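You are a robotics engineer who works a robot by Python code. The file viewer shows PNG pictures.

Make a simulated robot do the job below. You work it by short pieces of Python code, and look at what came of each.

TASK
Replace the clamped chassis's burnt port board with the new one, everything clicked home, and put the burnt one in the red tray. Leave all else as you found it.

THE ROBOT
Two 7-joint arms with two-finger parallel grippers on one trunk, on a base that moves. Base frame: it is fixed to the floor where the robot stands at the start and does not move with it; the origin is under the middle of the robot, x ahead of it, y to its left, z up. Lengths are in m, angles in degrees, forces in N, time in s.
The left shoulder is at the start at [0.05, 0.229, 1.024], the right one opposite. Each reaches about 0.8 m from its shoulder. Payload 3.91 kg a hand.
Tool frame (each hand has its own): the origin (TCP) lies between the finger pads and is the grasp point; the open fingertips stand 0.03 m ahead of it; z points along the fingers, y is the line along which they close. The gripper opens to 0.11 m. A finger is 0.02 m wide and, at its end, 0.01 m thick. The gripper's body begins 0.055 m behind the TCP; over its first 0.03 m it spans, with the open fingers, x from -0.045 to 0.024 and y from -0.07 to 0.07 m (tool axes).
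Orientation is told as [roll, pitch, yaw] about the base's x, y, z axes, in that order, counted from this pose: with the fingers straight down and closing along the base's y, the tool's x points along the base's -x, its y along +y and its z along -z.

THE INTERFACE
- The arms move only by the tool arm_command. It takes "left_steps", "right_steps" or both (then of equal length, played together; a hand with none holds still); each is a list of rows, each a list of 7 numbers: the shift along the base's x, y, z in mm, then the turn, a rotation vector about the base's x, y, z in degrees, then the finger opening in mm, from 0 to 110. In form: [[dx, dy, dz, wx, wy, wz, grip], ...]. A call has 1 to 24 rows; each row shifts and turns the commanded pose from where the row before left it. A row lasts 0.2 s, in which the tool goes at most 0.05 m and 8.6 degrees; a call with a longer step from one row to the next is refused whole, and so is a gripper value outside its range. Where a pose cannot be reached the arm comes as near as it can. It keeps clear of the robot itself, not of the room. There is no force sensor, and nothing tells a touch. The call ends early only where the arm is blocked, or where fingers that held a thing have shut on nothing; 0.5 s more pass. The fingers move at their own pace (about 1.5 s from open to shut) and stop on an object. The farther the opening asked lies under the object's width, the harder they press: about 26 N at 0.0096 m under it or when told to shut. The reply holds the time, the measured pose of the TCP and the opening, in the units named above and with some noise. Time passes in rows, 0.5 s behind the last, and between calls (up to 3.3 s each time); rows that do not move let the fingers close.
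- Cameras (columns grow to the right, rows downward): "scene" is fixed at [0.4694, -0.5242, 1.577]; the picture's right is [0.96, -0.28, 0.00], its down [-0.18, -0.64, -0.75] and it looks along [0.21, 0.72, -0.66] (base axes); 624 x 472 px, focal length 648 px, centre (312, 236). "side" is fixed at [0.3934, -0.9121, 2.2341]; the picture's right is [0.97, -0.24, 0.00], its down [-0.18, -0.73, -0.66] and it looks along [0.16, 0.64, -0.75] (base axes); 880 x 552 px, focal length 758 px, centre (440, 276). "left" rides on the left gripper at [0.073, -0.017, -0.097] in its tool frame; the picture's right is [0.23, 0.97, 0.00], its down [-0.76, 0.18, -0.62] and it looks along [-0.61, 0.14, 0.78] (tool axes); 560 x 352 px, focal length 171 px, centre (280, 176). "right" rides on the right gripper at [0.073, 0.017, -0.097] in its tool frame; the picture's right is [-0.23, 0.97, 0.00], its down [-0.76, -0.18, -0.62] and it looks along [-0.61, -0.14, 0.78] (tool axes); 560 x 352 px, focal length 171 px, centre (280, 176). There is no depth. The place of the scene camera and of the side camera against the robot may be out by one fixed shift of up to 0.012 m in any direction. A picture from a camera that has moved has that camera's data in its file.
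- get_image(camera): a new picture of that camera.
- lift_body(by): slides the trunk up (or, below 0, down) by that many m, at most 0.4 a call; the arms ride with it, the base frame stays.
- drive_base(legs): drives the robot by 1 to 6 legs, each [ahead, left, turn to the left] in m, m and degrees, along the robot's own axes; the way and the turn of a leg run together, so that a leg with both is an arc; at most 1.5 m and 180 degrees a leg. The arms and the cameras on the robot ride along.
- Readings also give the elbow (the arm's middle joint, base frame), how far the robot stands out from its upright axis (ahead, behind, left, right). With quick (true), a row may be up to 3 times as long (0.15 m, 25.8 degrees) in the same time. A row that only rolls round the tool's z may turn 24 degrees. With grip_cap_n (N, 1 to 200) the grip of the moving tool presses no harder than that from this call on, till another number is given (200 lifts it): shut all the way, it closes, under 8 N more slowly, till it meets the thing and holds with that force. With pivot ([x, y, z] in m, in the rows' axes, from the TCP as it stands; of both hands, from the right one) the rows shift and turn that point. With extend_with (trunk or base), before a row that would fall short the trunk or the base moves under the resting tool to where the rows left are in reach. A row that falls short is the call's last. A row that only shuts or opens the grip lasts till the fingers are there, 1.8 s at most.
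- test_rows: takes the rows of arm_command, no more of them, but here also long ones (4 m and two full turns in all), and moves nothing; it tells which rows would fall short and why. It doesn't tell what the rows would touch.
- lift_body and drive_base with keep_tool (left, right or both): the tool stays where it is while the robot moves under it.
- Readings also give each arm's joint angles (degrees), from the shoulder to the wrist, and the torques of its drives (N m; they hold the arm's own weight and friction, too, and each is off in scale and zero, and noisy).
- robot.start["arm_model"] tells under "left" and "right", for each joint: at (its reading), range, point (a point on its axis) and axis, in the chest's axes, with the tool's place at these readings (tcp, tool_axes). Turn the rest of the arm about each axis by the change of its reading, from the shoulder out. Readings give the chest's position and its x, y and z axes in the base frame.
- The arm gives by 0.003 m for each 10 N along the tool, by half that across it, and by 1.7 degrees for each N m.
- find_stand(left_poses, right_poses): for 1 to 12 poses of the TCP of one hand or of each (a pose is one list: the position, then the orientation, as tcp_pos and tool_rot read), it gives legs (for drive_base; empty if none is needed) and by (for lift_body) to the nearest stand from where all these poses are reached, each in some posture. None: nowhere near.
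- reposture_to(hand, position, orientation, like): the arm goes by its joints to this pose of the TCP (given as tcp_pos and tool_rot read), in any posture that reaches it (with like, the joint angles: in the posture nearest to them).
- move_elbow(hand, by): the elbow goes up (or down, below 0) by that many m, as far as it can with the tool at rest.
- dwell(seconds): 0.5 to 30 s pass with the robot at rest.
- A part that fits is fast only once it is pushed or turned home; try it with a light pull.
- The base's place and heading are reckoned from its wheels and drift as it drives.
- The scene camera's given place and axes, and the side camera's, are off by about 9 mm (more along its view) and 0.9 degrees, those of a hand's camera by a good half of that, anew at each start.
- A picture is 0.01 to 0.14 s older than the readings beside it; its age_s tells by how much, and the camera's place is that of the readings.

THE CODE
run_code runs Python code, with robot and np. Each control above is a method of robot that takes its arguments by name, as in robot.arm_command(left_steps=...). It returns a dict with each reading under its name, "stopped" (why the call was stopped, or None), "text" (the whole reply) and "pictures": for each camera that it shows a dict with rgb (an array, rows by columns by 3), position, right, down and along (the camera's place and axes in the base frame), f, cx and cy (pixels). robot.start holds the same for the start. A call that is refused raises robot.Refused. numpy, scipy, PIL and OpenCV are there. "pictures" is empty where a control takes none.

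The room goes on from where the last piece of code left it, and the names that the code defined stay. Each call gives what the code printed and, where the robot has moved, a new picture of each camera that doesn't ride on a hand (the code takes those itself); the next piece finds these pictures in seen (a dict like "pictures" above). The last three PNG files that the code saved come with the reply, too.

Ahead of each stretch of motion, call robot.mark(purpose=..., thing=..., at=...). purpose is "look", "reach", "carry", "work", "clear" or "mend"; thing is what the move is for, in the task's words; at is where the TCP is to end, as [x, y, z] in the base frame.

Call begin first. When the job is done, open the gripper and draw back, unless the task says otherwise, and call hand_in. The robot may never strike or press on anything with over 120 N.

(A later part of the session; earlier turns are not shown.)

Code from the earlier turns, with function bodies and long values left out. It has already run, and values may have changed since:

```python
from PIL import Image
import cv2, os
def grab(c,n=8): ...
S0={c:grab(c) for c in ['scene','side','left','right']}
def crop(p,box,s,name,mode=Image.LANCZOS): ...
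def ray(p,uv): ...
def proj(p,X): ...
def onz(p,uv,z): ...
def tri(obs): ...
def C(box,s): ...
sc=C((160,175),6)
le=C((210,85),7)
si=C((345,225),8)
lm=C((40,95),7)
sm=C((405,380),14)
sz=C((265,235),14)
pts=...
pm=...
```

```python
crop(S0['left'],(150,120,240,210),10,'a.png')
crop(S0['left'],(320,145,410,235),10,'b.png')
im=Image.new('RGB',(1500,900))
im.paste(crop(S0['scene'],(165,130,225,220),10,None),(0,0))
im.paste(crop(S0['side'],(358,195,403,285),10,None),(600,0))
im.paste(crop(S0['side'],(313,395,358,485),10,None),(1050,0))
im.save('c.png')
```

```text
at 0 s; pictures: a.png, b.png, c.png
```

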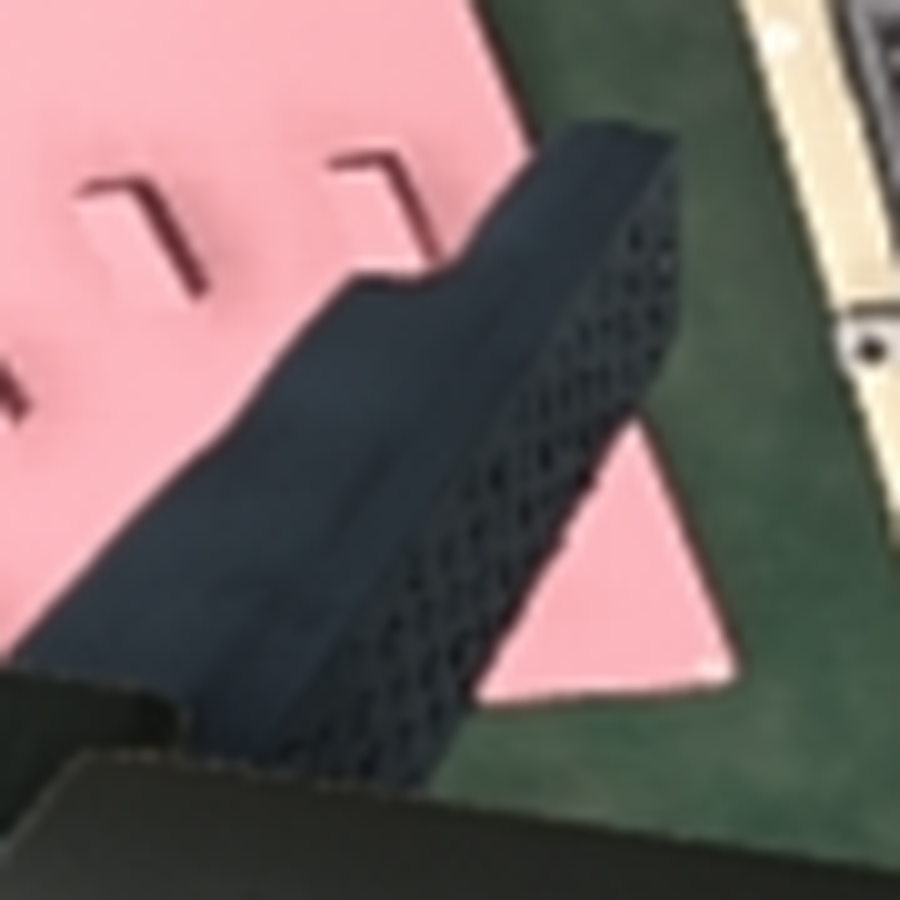

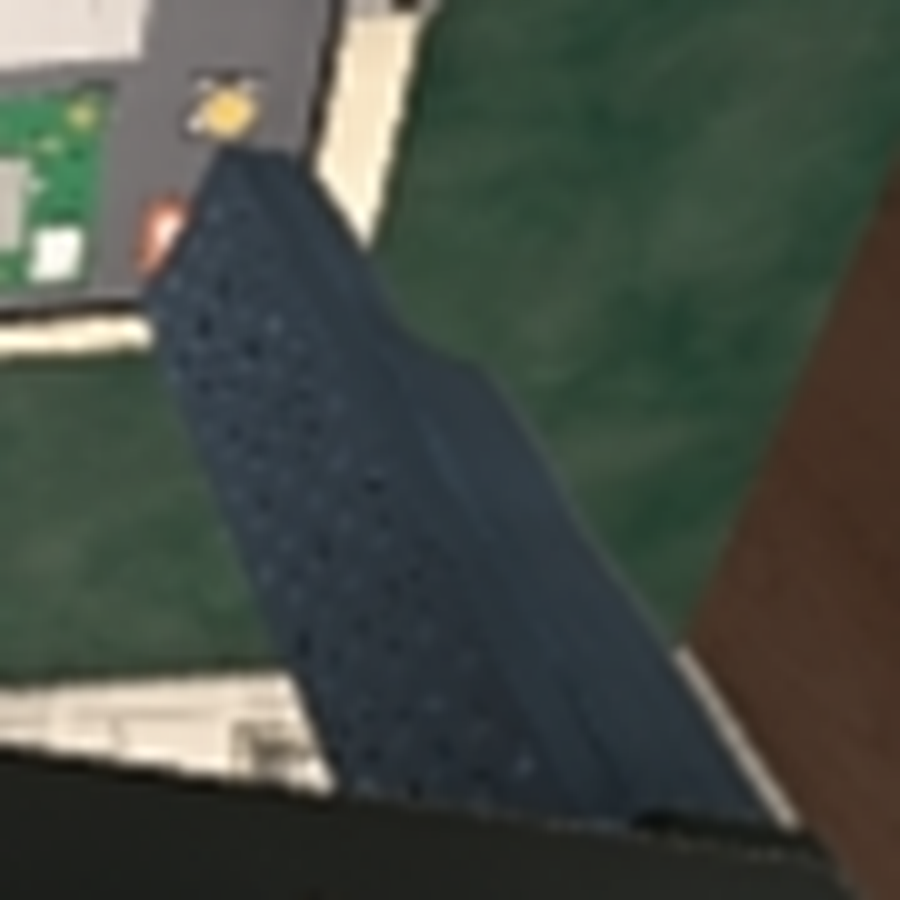

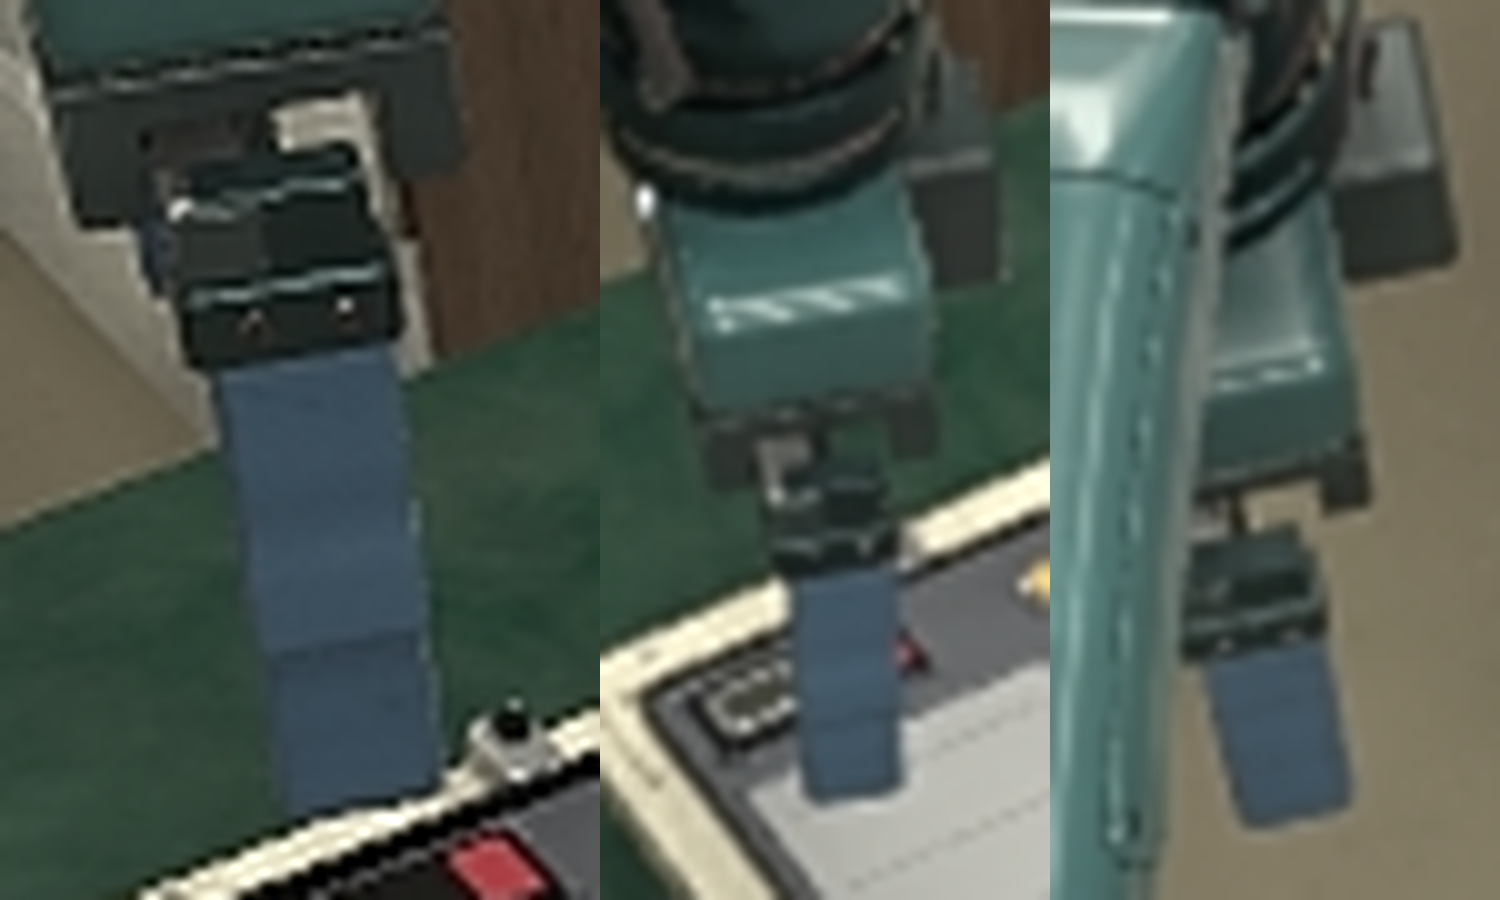

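```python
from scipy.spatial.transform import Rotation as Rot
from scipy.optimize import least_squares
from scipy import ndimage as ndi
R0=np.diag([-1.,1,-1])
def Rtool(rpy): return Rot.from_euler('xyz',rpy,degrees=True).as_matrix()@R0
st=robot.start
for h in ['left','right']:
    R=Rtool(st[h+'_tool_rot']);t=np.array(st[h+'_tcp_pos'])
    p=S0[h]
    print(h,R.T@(p['position']-t),R.T@p['right'],R.T@p['down'],R.T@p['along'])
    for y in(-.055,.055):
        for x in (.01,-.01):
            X=t+R@[x,y,.03]
            print(x,y,proj(p,X),proj(S0['scene'],X),proj(S0['side'],X))
print('obs left',150+67.8,120+13.4,150+68,120+33,320+22,145+14.8,320+14.3,145+29)
# straightness of table edge in left picture
g=S0['left']['f32']; s=g[...,0]-g[...,1]
xs=np.arange(5,450,20); ys=[]
for x in xs:
    y0=int(98.5-x*0.11); col=g[y0-10:y0+10,x-2:x+3,0].mean(1); d=-np.diff(col); k=d.argmax(); w=np.clip(d[max(k-1,0):k+2],0,None); ys.append(y0-10+1+(w*np.arange(max(k-1,0),k+2)[:len(w)]).sum()/w.sum())
ys=np.array(ys);c=np.polyfit(xs,ys,1);print(np.round(ys-np.polyval(c,xs),2))
r=robot.get_image(camera='left');print(r.keys())
for i in range(4):
    r=robot.get_image(camera='left')['pictures']['left'];print(repr(r['position'].tolist()),r['along'].tolist())
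crop(S0['right'],(150,145,240,235),10,'a.png')
crop(S0['right'],(345,120,435,210),10,'b.png')
crop(S0['left'],(0,0,560,352),2.5,'c.png')
```

```text
left [ 0.0726 -0.0166 -0.0969] [ 0.2285  0.9736 -0.0008] [-0.7609  0.1781 -0.6239] [-0.6072  0.1431  0.7815]
0.01 -0.055 [212.7964 126.2188] [204.8862 205.3109] [379.6427 273.8181]
-0.01 -0.055 [213.0408 148.4979] [220.6293 202.5299] [389.1806 272.0988]
0.01 0.055 [344.0845 154.2368] [192.2057 157.2256] [370.2178 236.6595]
-0.01 0.055 [334.3151 172.1869] [206.6212 154.9107] [379.3614 235.0847]
right [ 0.0736  0.0167 -0.0969] [-0.229   0.9734 -0.    ] [-0.7617 -0.1793 -0.6227] [-0.6061 -0.1425  0.7825]
0.01 -0.055 [216.2194 155.6037] [102.3788 568.0729] [333.3307 472.0023]
-0.01 -0.055 [225.9326 173.3996] [125.5923 561.4894] [344.3801 469.5807]
0.01 0.055 [346.8894 127.7237] [ 97.3125 457.3833] [324.8446 419.7315]
-0.01 0.055 [346.6947 149.7892] [117.7544 452.296 ] [335.37   417.5413]
obs left 217.8 133.4 218 153 342 159.8 334.3 174
[ 0.09  0.21  0.18  0.05  0.08  0.74 -0.4  -0.43 -0.06  0.1   0.2  -0.43 -0.48 -0.22 -0.02 -0.24 -0.47 -0.25  0.2   0.32  0.28  0.2   0.37]
dict_keys(['stopped', 'text', 'taken', 'pictures'])
[0.4538, 0.1624, 1.1921] [0.6086, 0.1431, -0.7804]
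[0.4538, 0.1624, 1.1921] [0.6086, 0.1431, -0.7804]
[0.4538, 0.1624, 1.1921] [0.6086, 0.1431, -0.7804]
[0.4538, 0.1624, 1.1921] [0.6086, 0.1431, -0.7804]
at 0 s; pictures: a.png, b.png, c.png
```

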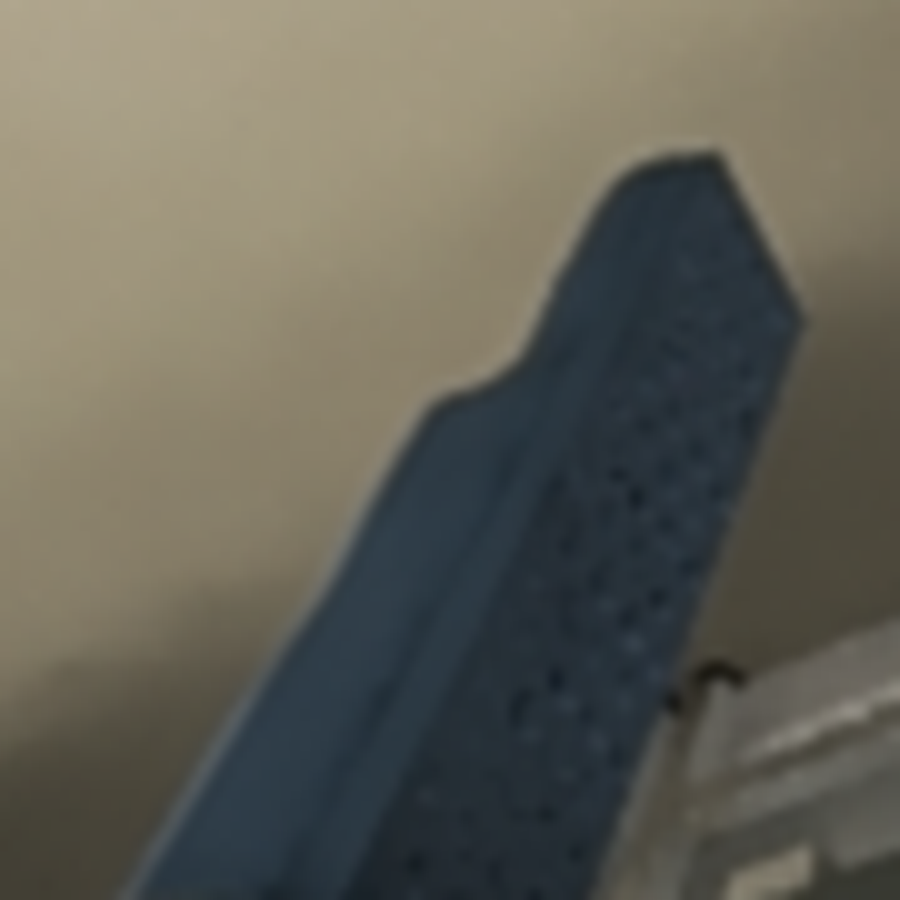

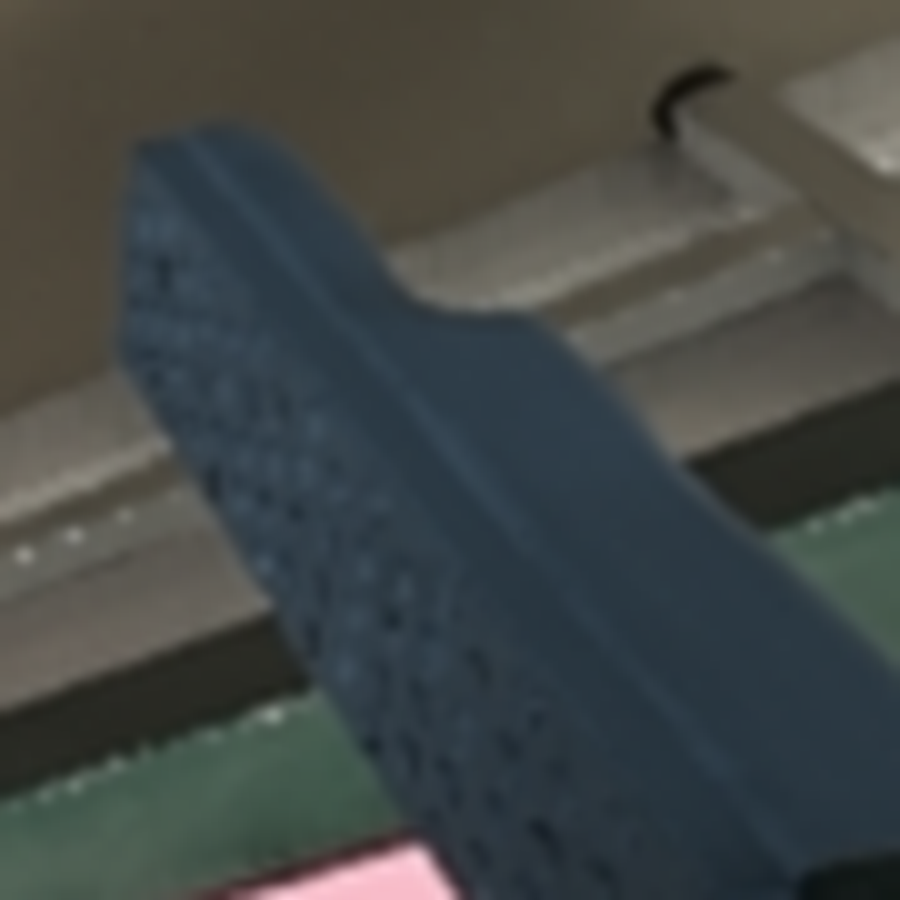

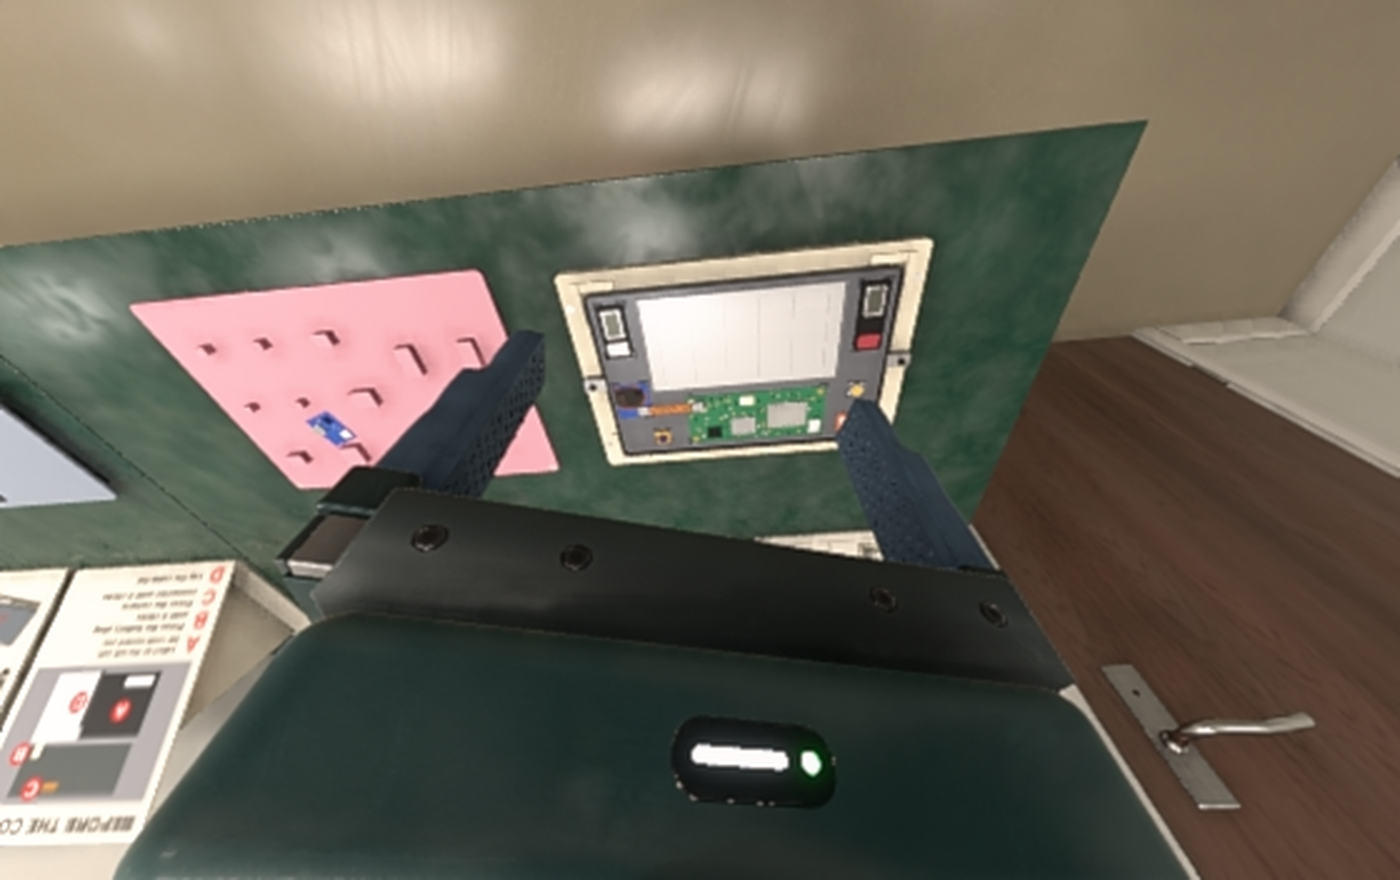

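```python
def gam(p,g=0.55):
    return (255*(np.clip(p['f32'],0,255)/255)**g).astype(np.uint8)
S0['left']=grab('left',24);S0['right']=grab('right',24)
def tiles(a,cs,r=12,s=14,name='a.png',cols=4):
    rows=(len(cs)+cols-1)//cols
    im=Image.new('RGB',(cols*2*r*s,rows*2*r*s))
    for i,c in enumerate(cs):
        aa=a[i] if isinstance(a,list) else a
        im.paste(crop(aa,(c[0]-r,c[1]-r,c[0]+r,c[1]+r),s,None),((i%cols)*2*r*s,(i//cols)*2*r*s))
    im.save(name)
gl,gr=gam(S0['left']),gam(S0['right'])
tiles([gl]*4+[gr]*4,[(172,215),(230,222),(353,239),(397,245),(161,266),(212,261),(361,247),(435,240)])
crop(gl,(100,120,440,290),4,'b.png');crop(gr,(110,120,510,320),3.5,'c.png')
```

```text
at 0 s; pictures: a.png, b.png, c.png
```

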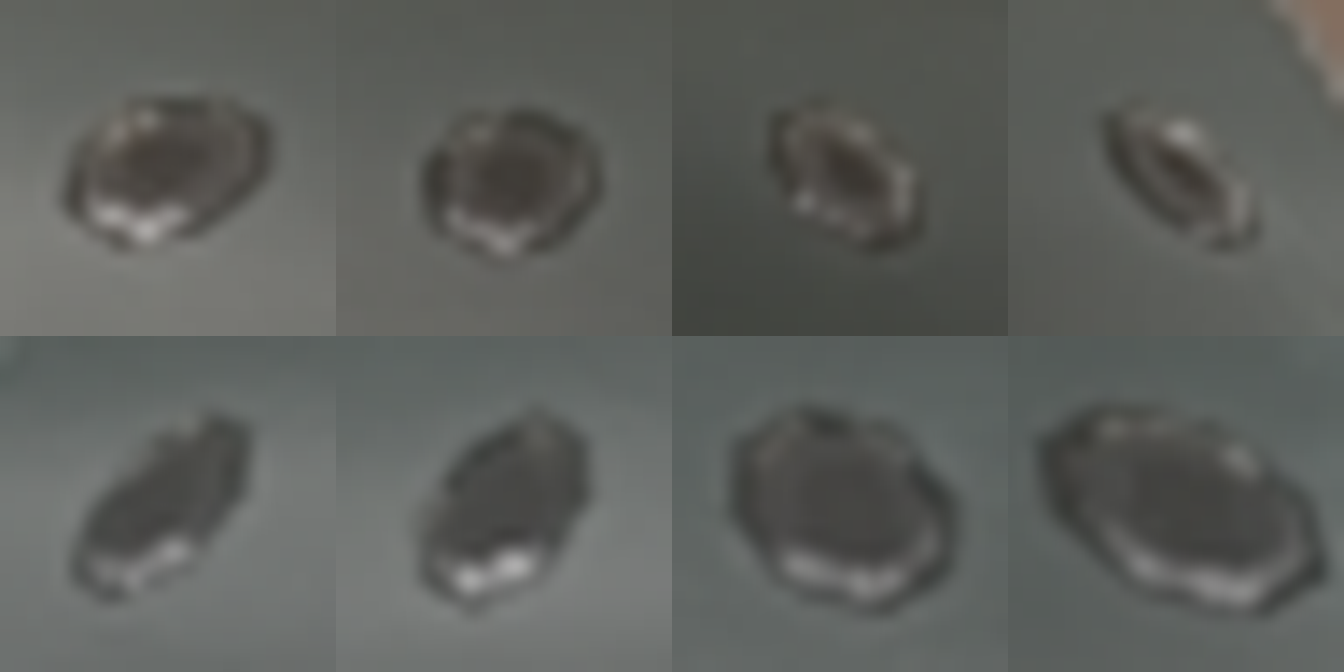

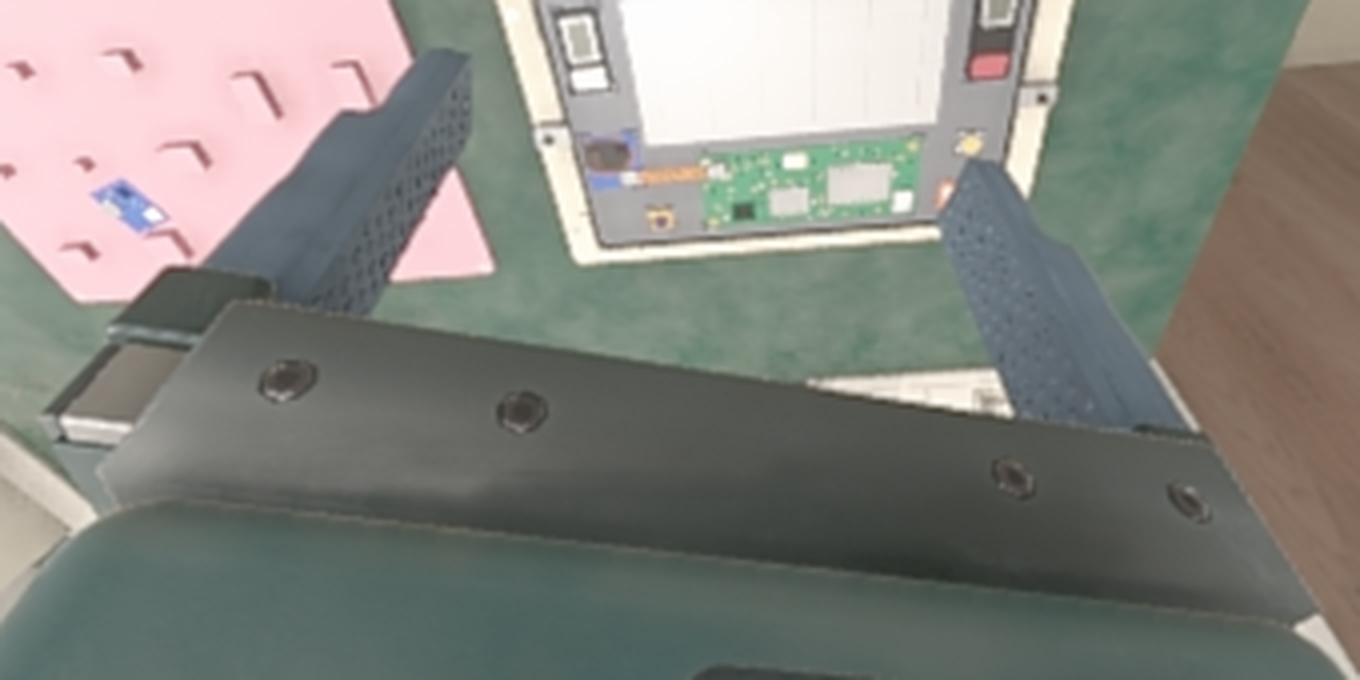

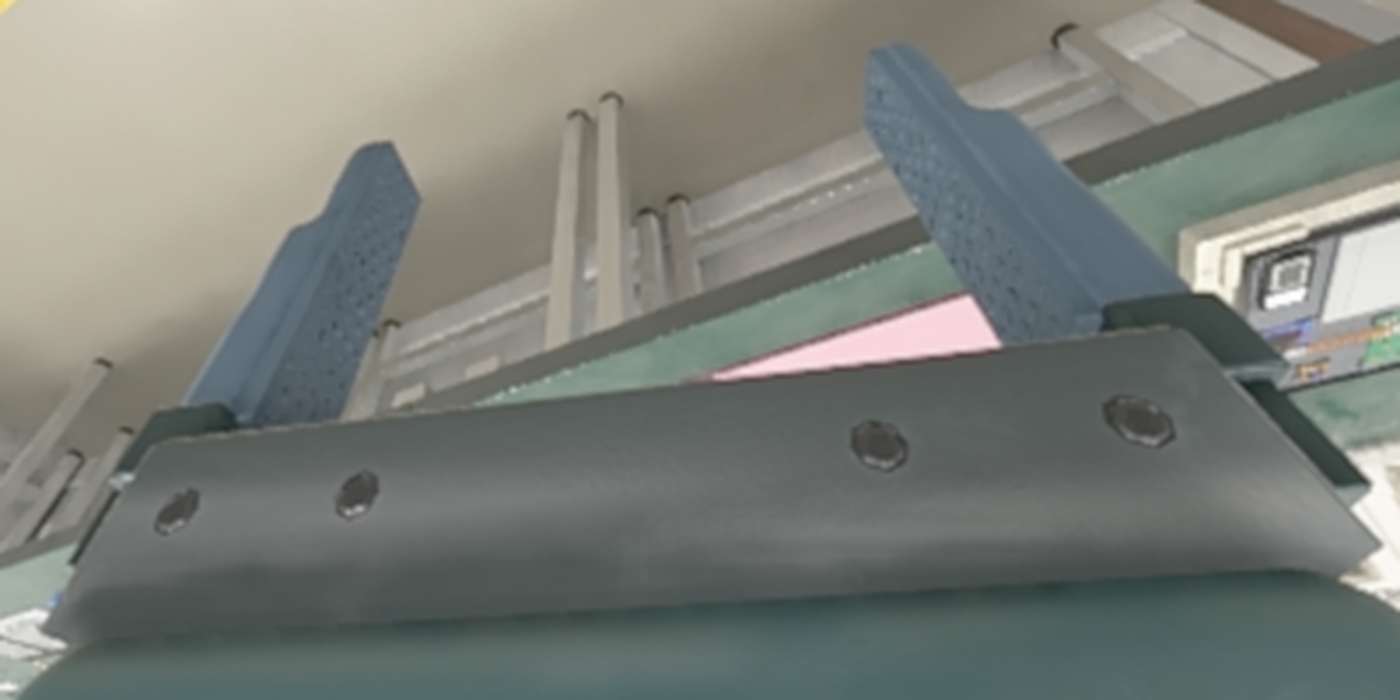

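```python
def orthonorm(M):
    u,_,v=np.linalg.svd(M);return u@v
# nominal hand-eye (columns right, down, along)
HE={'left':(np.array([0.0731,-0.0167,-0.0969]),orthonorm(np.array([[0.2288,0.9735,0],[-0.7613,0.1787,-0.6233],[-0.6067,0.1428,0.782]]).T)),
    'right':(np.array([0.0731,0.0167,-0.0969]),orthonorm(np.array([[-0.2288,0.9735,0],[-0.7613,-0.1787,-0.6233],[-0.6067,-0.1428,0.782]]).T))}
def camM(p): return orthonorm(np.array([p['right'],p['down'],p['along']]).T)
def mk(p,t,M):
    q=dict(p);q['position']=t;q['right'],q['down'],q['along']=M.T;return q
def corr(p,d):
    M=camM(p);return mk(p,p['position']+M@d[:3]*1e-3,M@Rot.from_rotvec(np.radians(d[3:])).as_matrix())
def toolcam(h,d): return corr(mk(S0[h],*HE[h]),d)
tp=lambda c,x,y:np.array([c[0]-12+(x%336)/14,c[1]-12+(y%336)/14])
SCR={'left':[tp((172,215),168,172),tp((230,222),512,181),tp((353,239),848,178),tp((397,245),1182,178)],
     'right':[tp((161,266),162,508),tp((212,261),506,509),tp((361,247),844,508),tp((435,240),1181,509)]}
TIP={'left':np.array([(217.9,133.3),(218.0,153),(342,159.8),(334.3,174)]),'right':np.array([(222,160.1),(230.4,177.2),(358,134.5),(356.8,155.3)])}
obs=[]
for k,v in pts.items():
    for c,uv in zip(['scene','left','side'],v): obs.append((k,c,uv))
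l2=C((100,145),16);s2=C((490,375),14);s3=C((260,260),4)
for k,v in {'nb1':[sm(462,308),l2(685,470),s2(497,292)],'nb2':[sm(752,466),l2(560,540),s2(660,402)],'nb3':[sm(572,738),l2(357,377),s2(524,552)],'nb4':[sm(282,558),l2(484,312),s2(364,436)],
  'ped_c':[sm(552,230),l2(690,538),s2(548,248)],'ped_d':[sm(686,368),l2(570,552),s2(622,328)],
  'm1':[s3(34,398),lm(1064,88),np.array([421.5,362.5])],'m2':[s3(492,146),lm(1288,652),np.array([499,323.5])],'m3':[s3(1098,710),lm(558,703),np.array([580,420.5])]}.items():
    for c,uv in zip(['scene','left','side'],v): obs.append((k,c,uv))
names=sorted({o[0] for o in obs}); cams=['scene','side','left','right']
X0=np.array([tri([(S0[c],uv) for k,c,uv in obs if k==n])[0] for n in names])
def res(x):
    D={c:x[6*i:6*i+6] for i,c in enumerate(cams)}; g=x[24:30]*1e-3; X=x[30:].reshape(-1,3)*1e-3
    r=[]
    for c in cams:
        k=1 if c in('scene','side') else .6
        r+=list(D[c]/(k*np.array([5,5,8,.55,.55,.55])))
    Q={c:corr(S0[c],D[c]) for c in cams}
    for k,c,uv in obs: r+=list((proj(Q[c],X[names.index(k)])-uv)/(.3 if k[0] not in 'mc' else .6))
    for h in ['left','right']:
        q=toolcam(h,D[h])
        r+=list(((proj(q,np.array([[g[0],-.055,g[1]],[-g[0],-.055,g[1]],[g[0],.055,g[1]],[-g[0],.055,g[1]]]))-TIP[h])/.3).ravel())
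        r+=list(((proj(q,np.array([[g[2],y,g[5]] for y in(-g[3],-g[4],g[4],g[3])]))-np.array(SCR[h]))/.2).ravel())
    r+=[(g[1]-.03)/.001,(g[2]-.024)/.002]
    for h,c,uv in [('left','scene',(165+36.5,130+80.3)),('left','side',(358+25.6,195+79.8)),('right','side',(313+24.8,395+82))]:
        r+=list((proj(Q[c],np.array(st[h+'_tcp_pos'])+Rtool(st[h+'_tool_rot'])@[0,-.063,g[1]-.001])-uv)/np.array([.4,1]))
    z=lambda n:X[names.index(n),2]
    for grp in [['c1','c2','c3'],['m1','m2','m3'],['white1','white2']]:
        r+=[(z(n)-z(grp[0]))/.0005 for n in grp[1:]]
    return np.array(r)
x0=np.r_[np.zeros(24),9,30,24,45,27,-60,X0.ravel()*1e3]
so=least_squares(res,x0); x=so.x
cov=np.linalg.inv(so.jac.T@so.jac);sd=np.sqrt(np.diag(cov))
print(so.cost,len(so.fun)-len(x))
D={c:x[6*i:6*i+6] for i,c in enumerate(cams)}
for i,c in enumerate(cams):print(c,D[c],sd[6*i:6*i+6])
print(x[24:30],sd[24:30]); G=x[24:30].copy()
W={n:x[30+3*i:33+3*i]*1e-3 for i,n in enumerate(names)}
for n in W:print(n,W[n])
Q={c:corr(S0[c],D[c]) for c in cams}
def ortho(p,c,z,half=(.05,.05),res=.0001,yaw=0,order=3):
    # picture: up = direction yaw, left = yaw+90
    u=np.array([np.cos(np.radians(yaw)),np.sin(np.radians(yaw)),0]);v=np.array([-u[1],u[0],0])
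    a=(half[0]-(np.arange(int(round(2*half[0]/res)))+.5)*res);b=(half[1]-(np.arange(int(round(2*half[1]/res)))+.5)*res)
    X=np.array([c[0],c[1],z])+a[:,None,None]*u+b[None,:,None]*v
    uv=(proj(p,X)-.5).astype(np.float32)
    return cv2.remap(p['f32'],uv[...,0],uv[...,1],cv2.INTER_CUBIC if order==3 else cv2.INTER_LINEAR)
def sv(a,n): Image.fromarray(np.clip(a,0,255).astype(np.uint8)).save(n)
zt=W['m1'][2]-.002
sv(ortho(Q['side'],(.6,0),zt,(.6,.6),.001),'a.png')
print('table edge',onz(Q['side'],(311,243),zt),onz(Q['side'],(527,550),zt))
print('tray',[onz(Q['scene'],s3(*uv),zt+.025) for uv in [(727,165),(915,55),(1190,265),(995,400)]])
sv(ortho(Q['scene'],W['plugB'],W['plugB'][2]-.002,(.05,.065),.0001,19),'b.png')
sv(ortho(Q['scene'],(W['nb1']+W['nb3'])/2,W['nb1'][2],(.05,.065),.0001,19),'c.png')
```

```text
44.46772520716515 102
scene [ 5.8629 -1.0195 -4.3945  0.1491  0.6916  0.3942] [2.4548 2.8862 2.6715 0.1738 0.163  0.1337]
side [-4.8351 -4.4702 15.7155 -0.2289  0.2649  0.045 ] [3.7276 3.8163 4.6104 0.1281 0.1312 0.1236]
left [-0.9911 -0.8846 -7.0377  0.5207 -0.1553  0.2683] [0.3276 0.7081 0.7691 0.1545 0.1161 0.059 ]
right [-5.5492 -5.6598  4.0536 -0.2402 -0.177  -1.0454] [0.2346 0.7134 0.7625 0.1787 0.096  0.0666]
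[  9.1617  29.6561  22.502   45.197   24.8002 -62.8485] [0.1048 0.9273 0.5682 0.4267 0.2418 0.9972]
c1 [0.5713 0.0777 0.8715]
c2 [0.7492 0.1367 0.8716]
c3 [0.4845 0.3379 0.8715]
chip [0.6811 0.2279 0.8787]
clampR [0.6534 0.1135 0.8849]
lens [0.6977 0.1817 0.8803]
m1 [0.581  0.0213 0.8645]
m2 [0.7753 0.0855 0.8646]
m3 [ 0.8661 -0.1911  0.8644]
nb1 [ 0.774 -0.11   0.865]
nb2 [ 0.7924 -0.1328  0.8646]
nb3 [ 0.7646 -0.1532  0.8646]
nb4 [ 0.7469 -0.1299  0.8662]
ped_c [ 0.7829 -0.108   0.8709]
ped_d [ 0.788  -0.1255  0.8722]
plugA [0.6559 0.2062 0.8798]
plugB [0.6716 0.1593 0.8798]
spkwhite [0.6154 0.1308 0.8795]
white1 [0.6401 0.2462 0.8794]
white2 [0.653  0.3151 0.8796]
yellow [0.608  0.3362 0.8807]
table edge [0.3959 0.4393 0.8625] [ 0.6761 -0.4205  0.8625]
tray [array([0.8437, 0.0323, 0.8875]), array([0.9368, 0.0635, 0.8875]), array([ 0.9782, -0.0577,  0.8875]), array([ 0.883 , -0.0903,  0.8875])]
at 0 s; pictures: a.png, b.png, c.png
```

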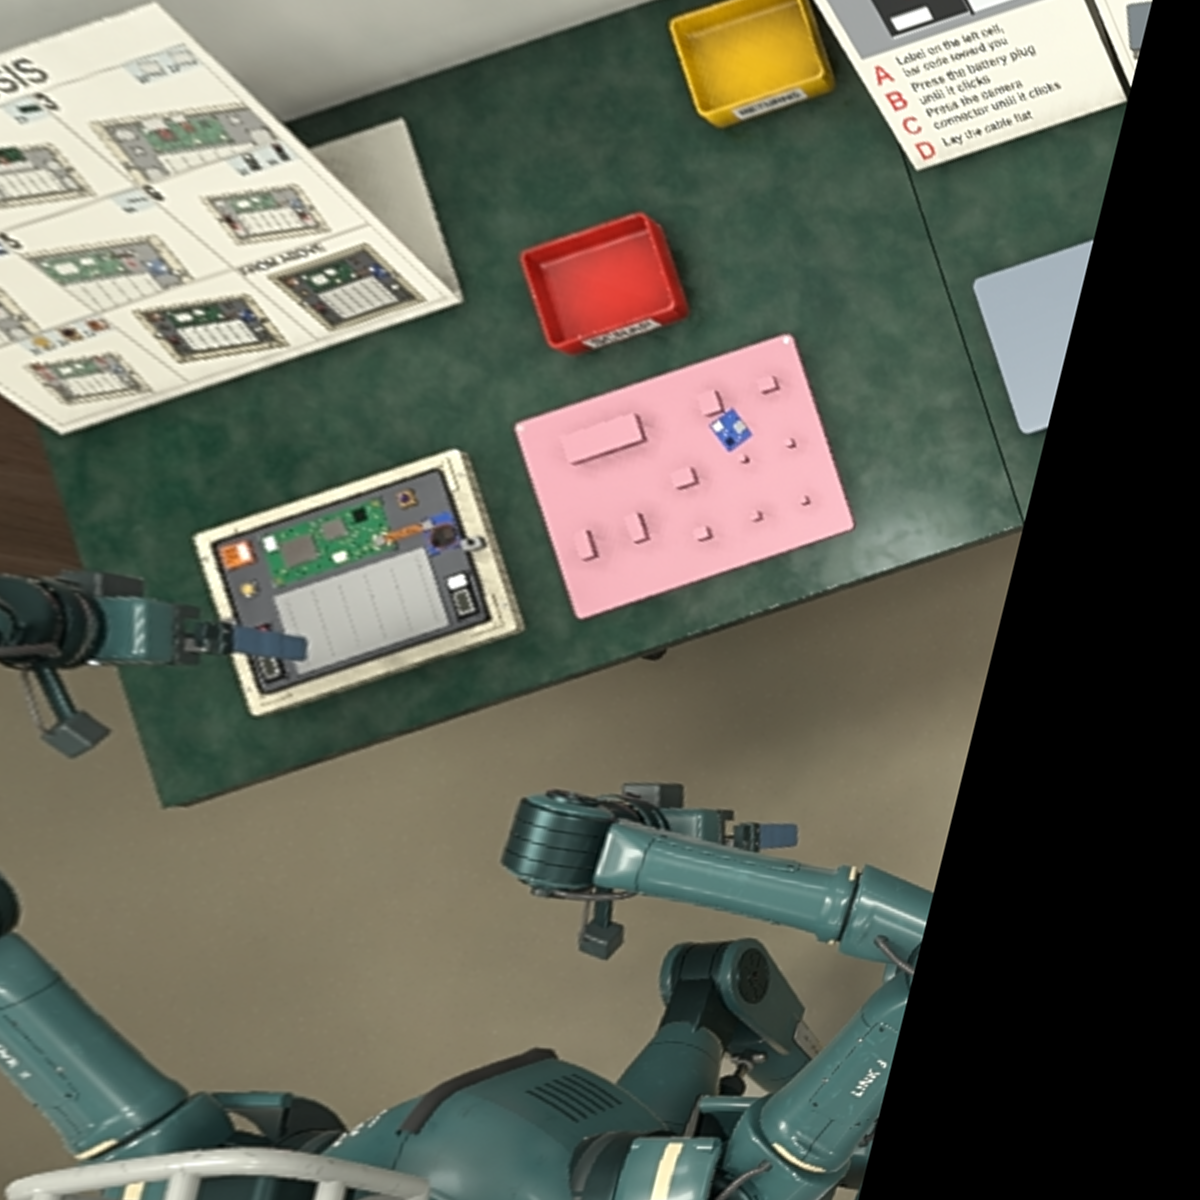

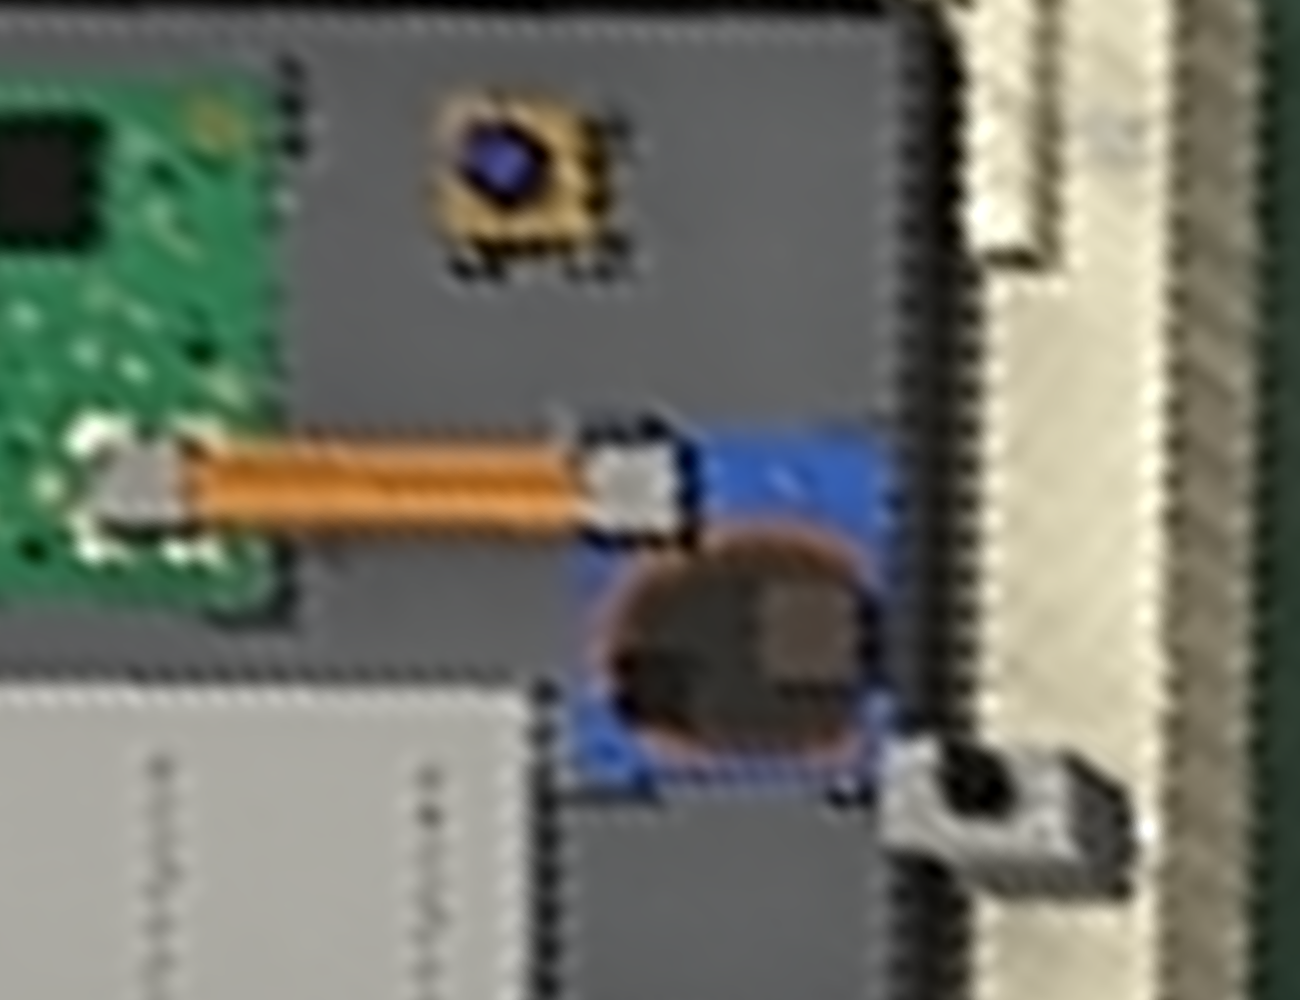

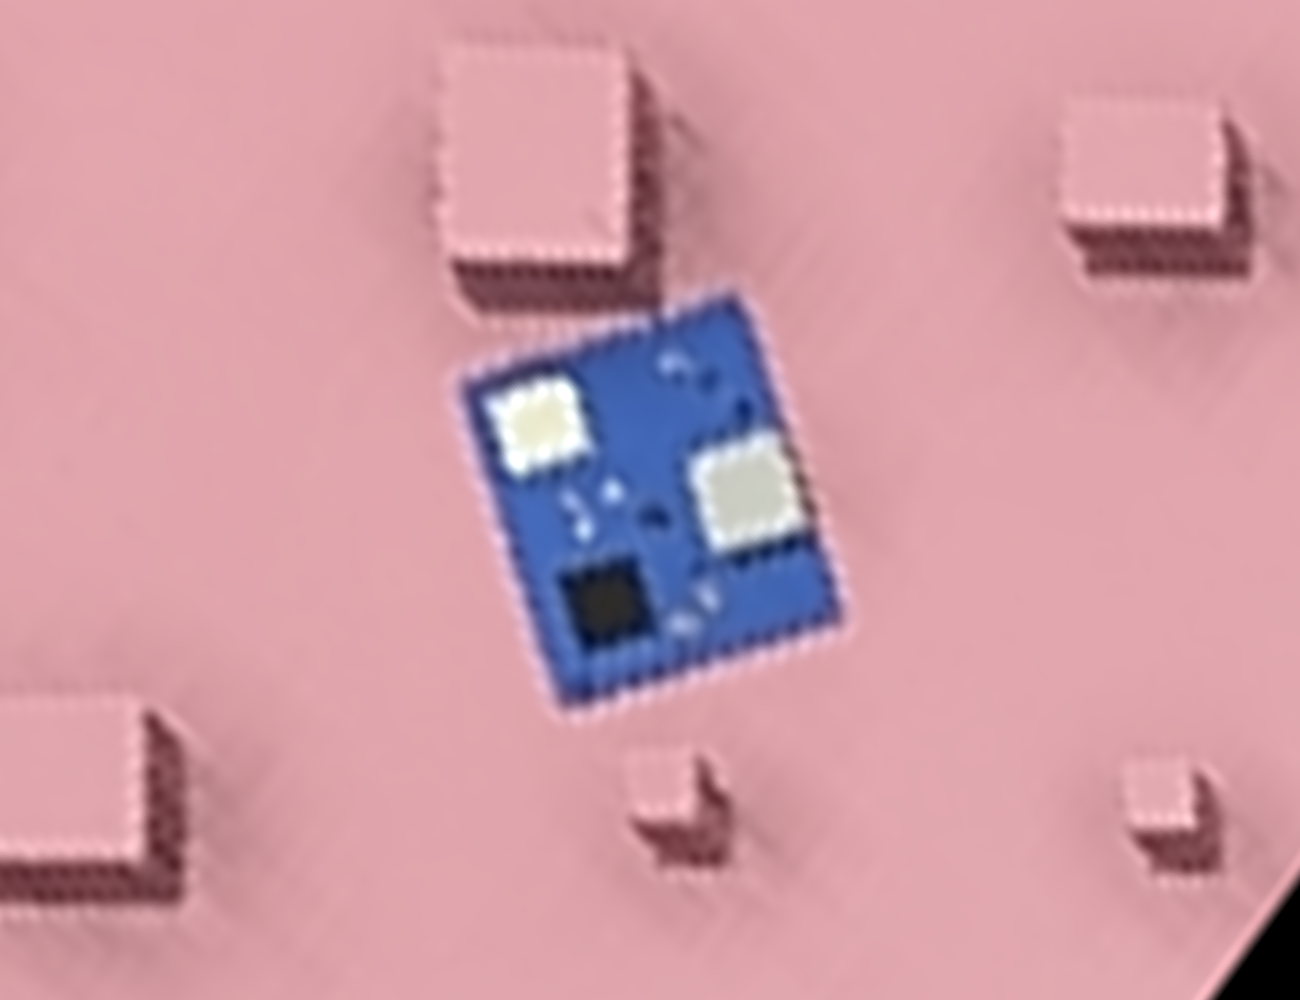

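```python
AM=robot.start['arm_model']
def fk(h,q,full=False):
    m=AM[h];R=np.eye(3);t=np.zeros(3);Ps=[];As=[]
    for i in range(7):
        a=np.array(m['axis'][i]);a=a/np.linalg.norm(a);p=np.array(m['point'][i])
        Ps.append(R@p+t);As.append(R@a)
        Ri=Rot.from_rotvec(a*np.radians(q[i]-m['at'][i])).as_matrix()
        t=R@(p-Ri@p)+t;R=R@Ri
    T=R@m['tcp']+t; Rt=R@orthonorm(np.array(m['tool_axes']).T)
    return (T,Rt,np.array(Ps),np.array(As)) if full else (T,Rt)
for h in AM:
    p=np.array(AM[h]['point']);print(np.linalg.norm(p[3]-p[1]),np.linalg.norm(p[5]-p[3]))
LP=[[0.664,0.183,0.907,0,0,108.3],[0.62,0.33,0.98,0,0,108.3]]
RP=[[0.66,0.145,0.905,0,0,-71.7],[0.66,0.145,0.98,0,0,-71.7],[0.90,-0.017,0.90,0,0,-30],[0.90,-0.017,0.96,0,0,-30],[0.77,-0.1315,0.895,0,0,-54],[0.77,-0.1315,0.895,0,0,36]]
r=robot.find_stand(left_poses=LP,right_poses=RP);print(r['text'])
r=robot.find_stand(left_poses=LP,right_poses=RP[:-1]);print(r['text'])
crop(S0['side'],(0,200,400,552),3,'a.png')
```

```text
0.31061984804580667 0.3007363629493447
0.31064909463895113 0.3006569141064279
legs: [[0.375, 0.0, 0.0], [0.0, 0.0, 15.0]]
by: 0.0
legs: [[0.375, 0.0, 0.0], [0.0, 0.0, 15.0]]
by: 0.0
at 0 s; pictures: scene, side, a.png
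```

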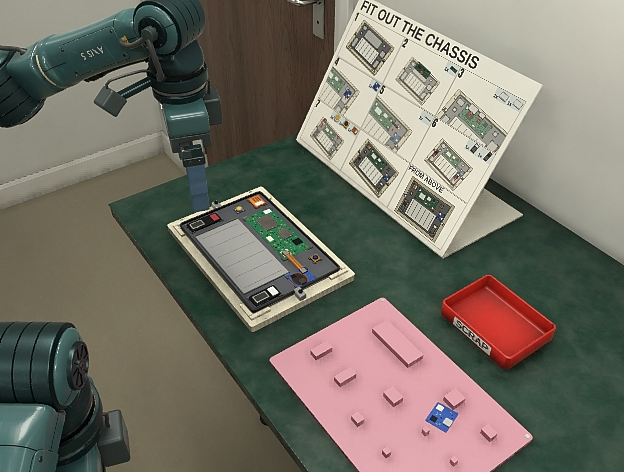

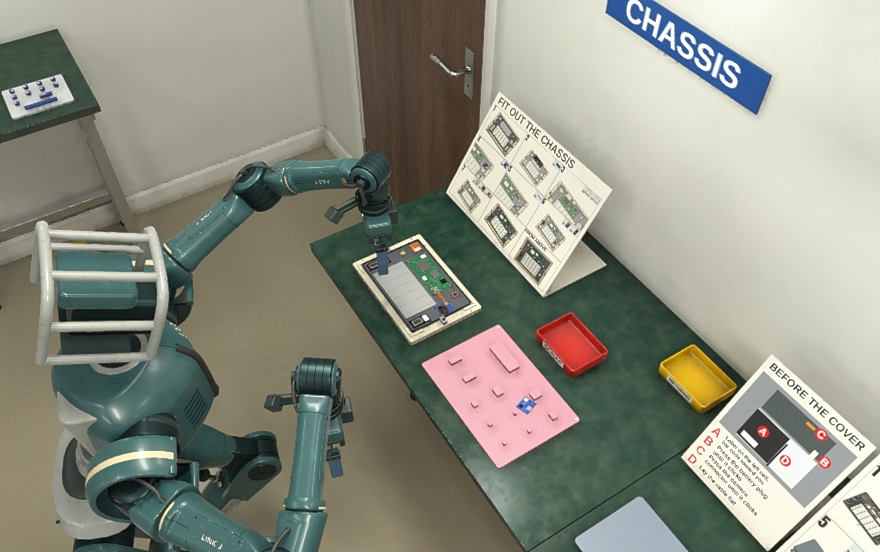

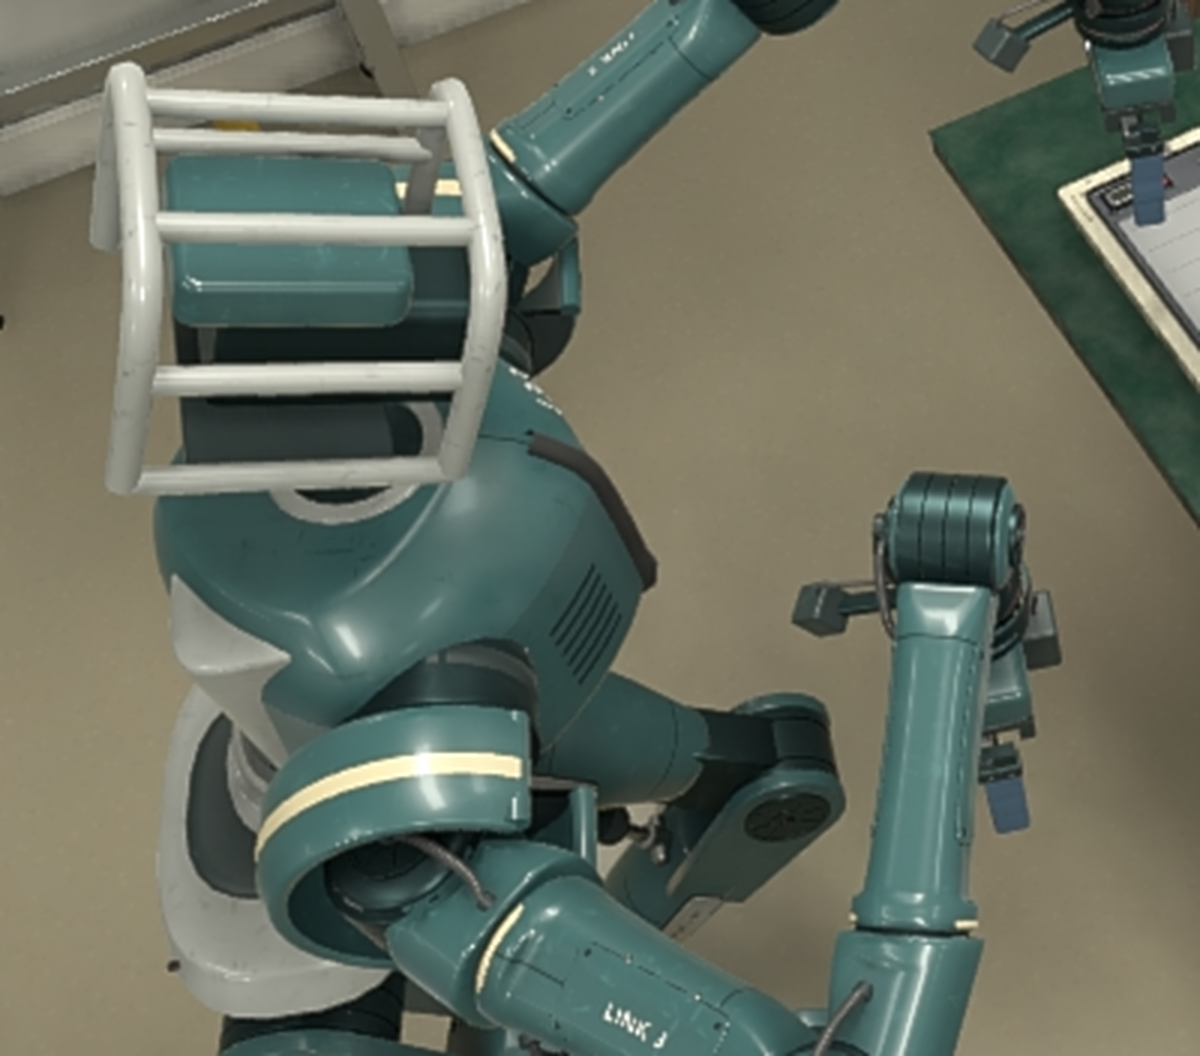

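```python
def Rz(a): return Rot.from_euler('z',a,degrees=True).as_matrix()
def ik(h,T,R,q0,w=0.002):
    rg=np.array(AM[h]['range'])
    def f(q):
        t,r=fk(h,q)
        m=np.minimum(q-rg[:,0],rg[:,1]-q)
        return np.r_[(t-T)*1000,np.degrees(Rot.from_matrix(r@R.T).as_rotvec())*3,w*(q-q0),0.02*np.clip(15-m,0,None)]
    s=least_squares(f,np.clip(q0,rg[:,0]+.5,rg[:,1]-.5),bounds=(rg[:,0],rg[:,1]),max_nfev=60)
    return s.x,np.linalg.norm(s.fun[:6])
TH=18.3;RT=Rz(TH)
for (u,v,dz) in [(0.28,-0.11,0),(0.28,-0.11,0.1),(0.28,-0.11,0.16)]:
    b=RT@[u,v,1.0246+dz];print('stand',b)
    for h,PS in(('left',LP),('right',RP)):
        q=np.array(AM[h]['at'])
        for p in PS:
            q,e=ik(h,RT.T@(np.array(p[:3])-b),RT.T@Rtool(p[3:]),q)
            print(h,p,np.round(q),round(e,2),(RT@fk(h,q,True)[2][3]+b))
```

```text
stand [ 0.3004 -0.0165  1.0246]
left [0.664, 0.183, 0.907, 0, 0, 108.3] [105.  29. -94. 107. -77.  90. -13.] 0.0 [0.4912 0.4292 1.0947]
left [0.62, 0.33, 0.98, 0, 0, 108.3] [115.  53. -94. 108. -70. 100. -33.] 0.0 [0.3773 0.4974 1.1103]
right [0.66, 0.145, 0.905, 0, 0, -71.7] [ 93.   8. -81.  95. -86.  99.  -3.] 0.0 [ 0.721  -0.1452  1.0455]
right [0.66, 0.145, 0.98, 0, 0, -71.7] [106.   8. -81.  90. -74. 100.  -5.] 0.0 [ 0.7091 -0.1457  1.1113]
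right [0.9, -0.017, 0.9, 0, 0, -30] [ 97.  30. -89.  69. -86.  96. -92.] 0.0 [ 0.7258 -0.26    1.0579]
right [0.9, -0.017, 0.96, 0, 0, -30] [104.  28. -91.  65. -81. 100. -94.] 0.0 [ 0.7207 -0.2518  1.0939]
right [0.77, -0.1315, 0.895, 0, 0, -54] [103.  60. -94. 114. -81.  94. -54.] 0.0 [ 0.6609 -0.4106  1.0608]
right [0.77, -0.1315, 0.895, 0, 0, 36] [  96.   60.  -86.  114.  -83.   97. -143.] 0.0 [ 0.6634 -0.4099  1.0453]
stand [ 0.3004 -0.0165  1.1246]
left [0.664, 0.183, 0.907, 0, 0, 108.3] [ 87.  30. -92. 108. -93.  88. -11.] 0.0 [0.4979 0.4334 1.1103]
left [0.62, 0.33, 0.98, 0, 0, 108.3] [ 94.  56. -86. 114. -85.  96. -31.] 0.0 [0.3802 0.5089 1.1389]
right [0.66, 0.145, 0.905, 0, 0, -71.7] [ 81.   9. -85.  96. -99.  94.  -3.] 0.01 [ 0.7186 -0.1492  1.0754]
right [0.66, 0.145, 0.98, 0, 0, -71.7] [ 88.   8. -80.  96. -91. 100.  -2.] 0.0 [ 0.7215 -0.1446  1.1181]
right [0.9, -0.017, 0.9, 0, 0, -30] [ 83.  30. -85.  70. -96.  90. -92.] 0.0 [ 0.7258 -0.262   1.0938]
right [0.9, -0.017, 0.96, 0, 0, -30] [ 89.  30. -83.  70. -93.  96. -91.] 0.0 [ 0.7274 -0.2615  1.121 ]
right [0.77, -0.1315, 0.895, 0, 0, -54] [ 80.  60. -85. 115. -96.  88. -53.] 0.0 [ 0.6612 -0.4116  1.096 ]
right [0.77, -0.1315, 0.895, 0, 0, 36] [  83.   60.  -89.  115.  -95.   87. -143.] 0.0 [ 0.662  -0.4116  1.1034]
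stand [ 0.3004 -0.0165  1.1846]
left [0.664, 0.183, 0.907, 0, 0, 108.3] [  76.   29.  -90.  106. -103.   87.  -13.] 0.0 [0.4927 0.4293 1.119 ]
left [0.62, 0.33, 0.98, 0, 0, 108.3] [ 83.  56. -84. 115. -94.  92. -31.] 0.0 [0.3784 0.509  1.1625]
right [0.66, 0.145, 0.905, 0, 0, -71.7] [  74.    9.  -88.   94. -106.   90.   -5.] 0.0 [ 0.711  -0.1512  1.0997]
right [0.66, 0.145, 0.98, 0, 0, -71.7] [ 81.   9. -83.  97. -99.  97.  -3.] 0.0 [ 0.7185 -0.148   1.1365]
right [0.9, -0.017, 0.9, 0, 0, -30] [  77.   29.  -86.   68. -100.   84.  -93.] 0.0 [ 0.722  -0.2569  1.124 ]
right [0.9, -0.017, 0.96, 0, 0, -30] [ 83.  30. -84.  70. -97.  90. -92.] 0.0 [ 0.7255 -0.2619  1.1508]
right [0.77, -0.1315, 0.895, 0, 0, -54] [  72.   59.  -86.  112. -103.   82.  -54.] 0.0 [ 0.6598 -0.4076  1.1297]
right [0.77, -0.1315, 0.895, 0, 0, 36] [  82.   59.  -99.  112. -100.   77. -143.] 0.01 [ 0.6666 -0.4047  1.1565]
at 0 s; pictures: none, as the robot has not moved
```

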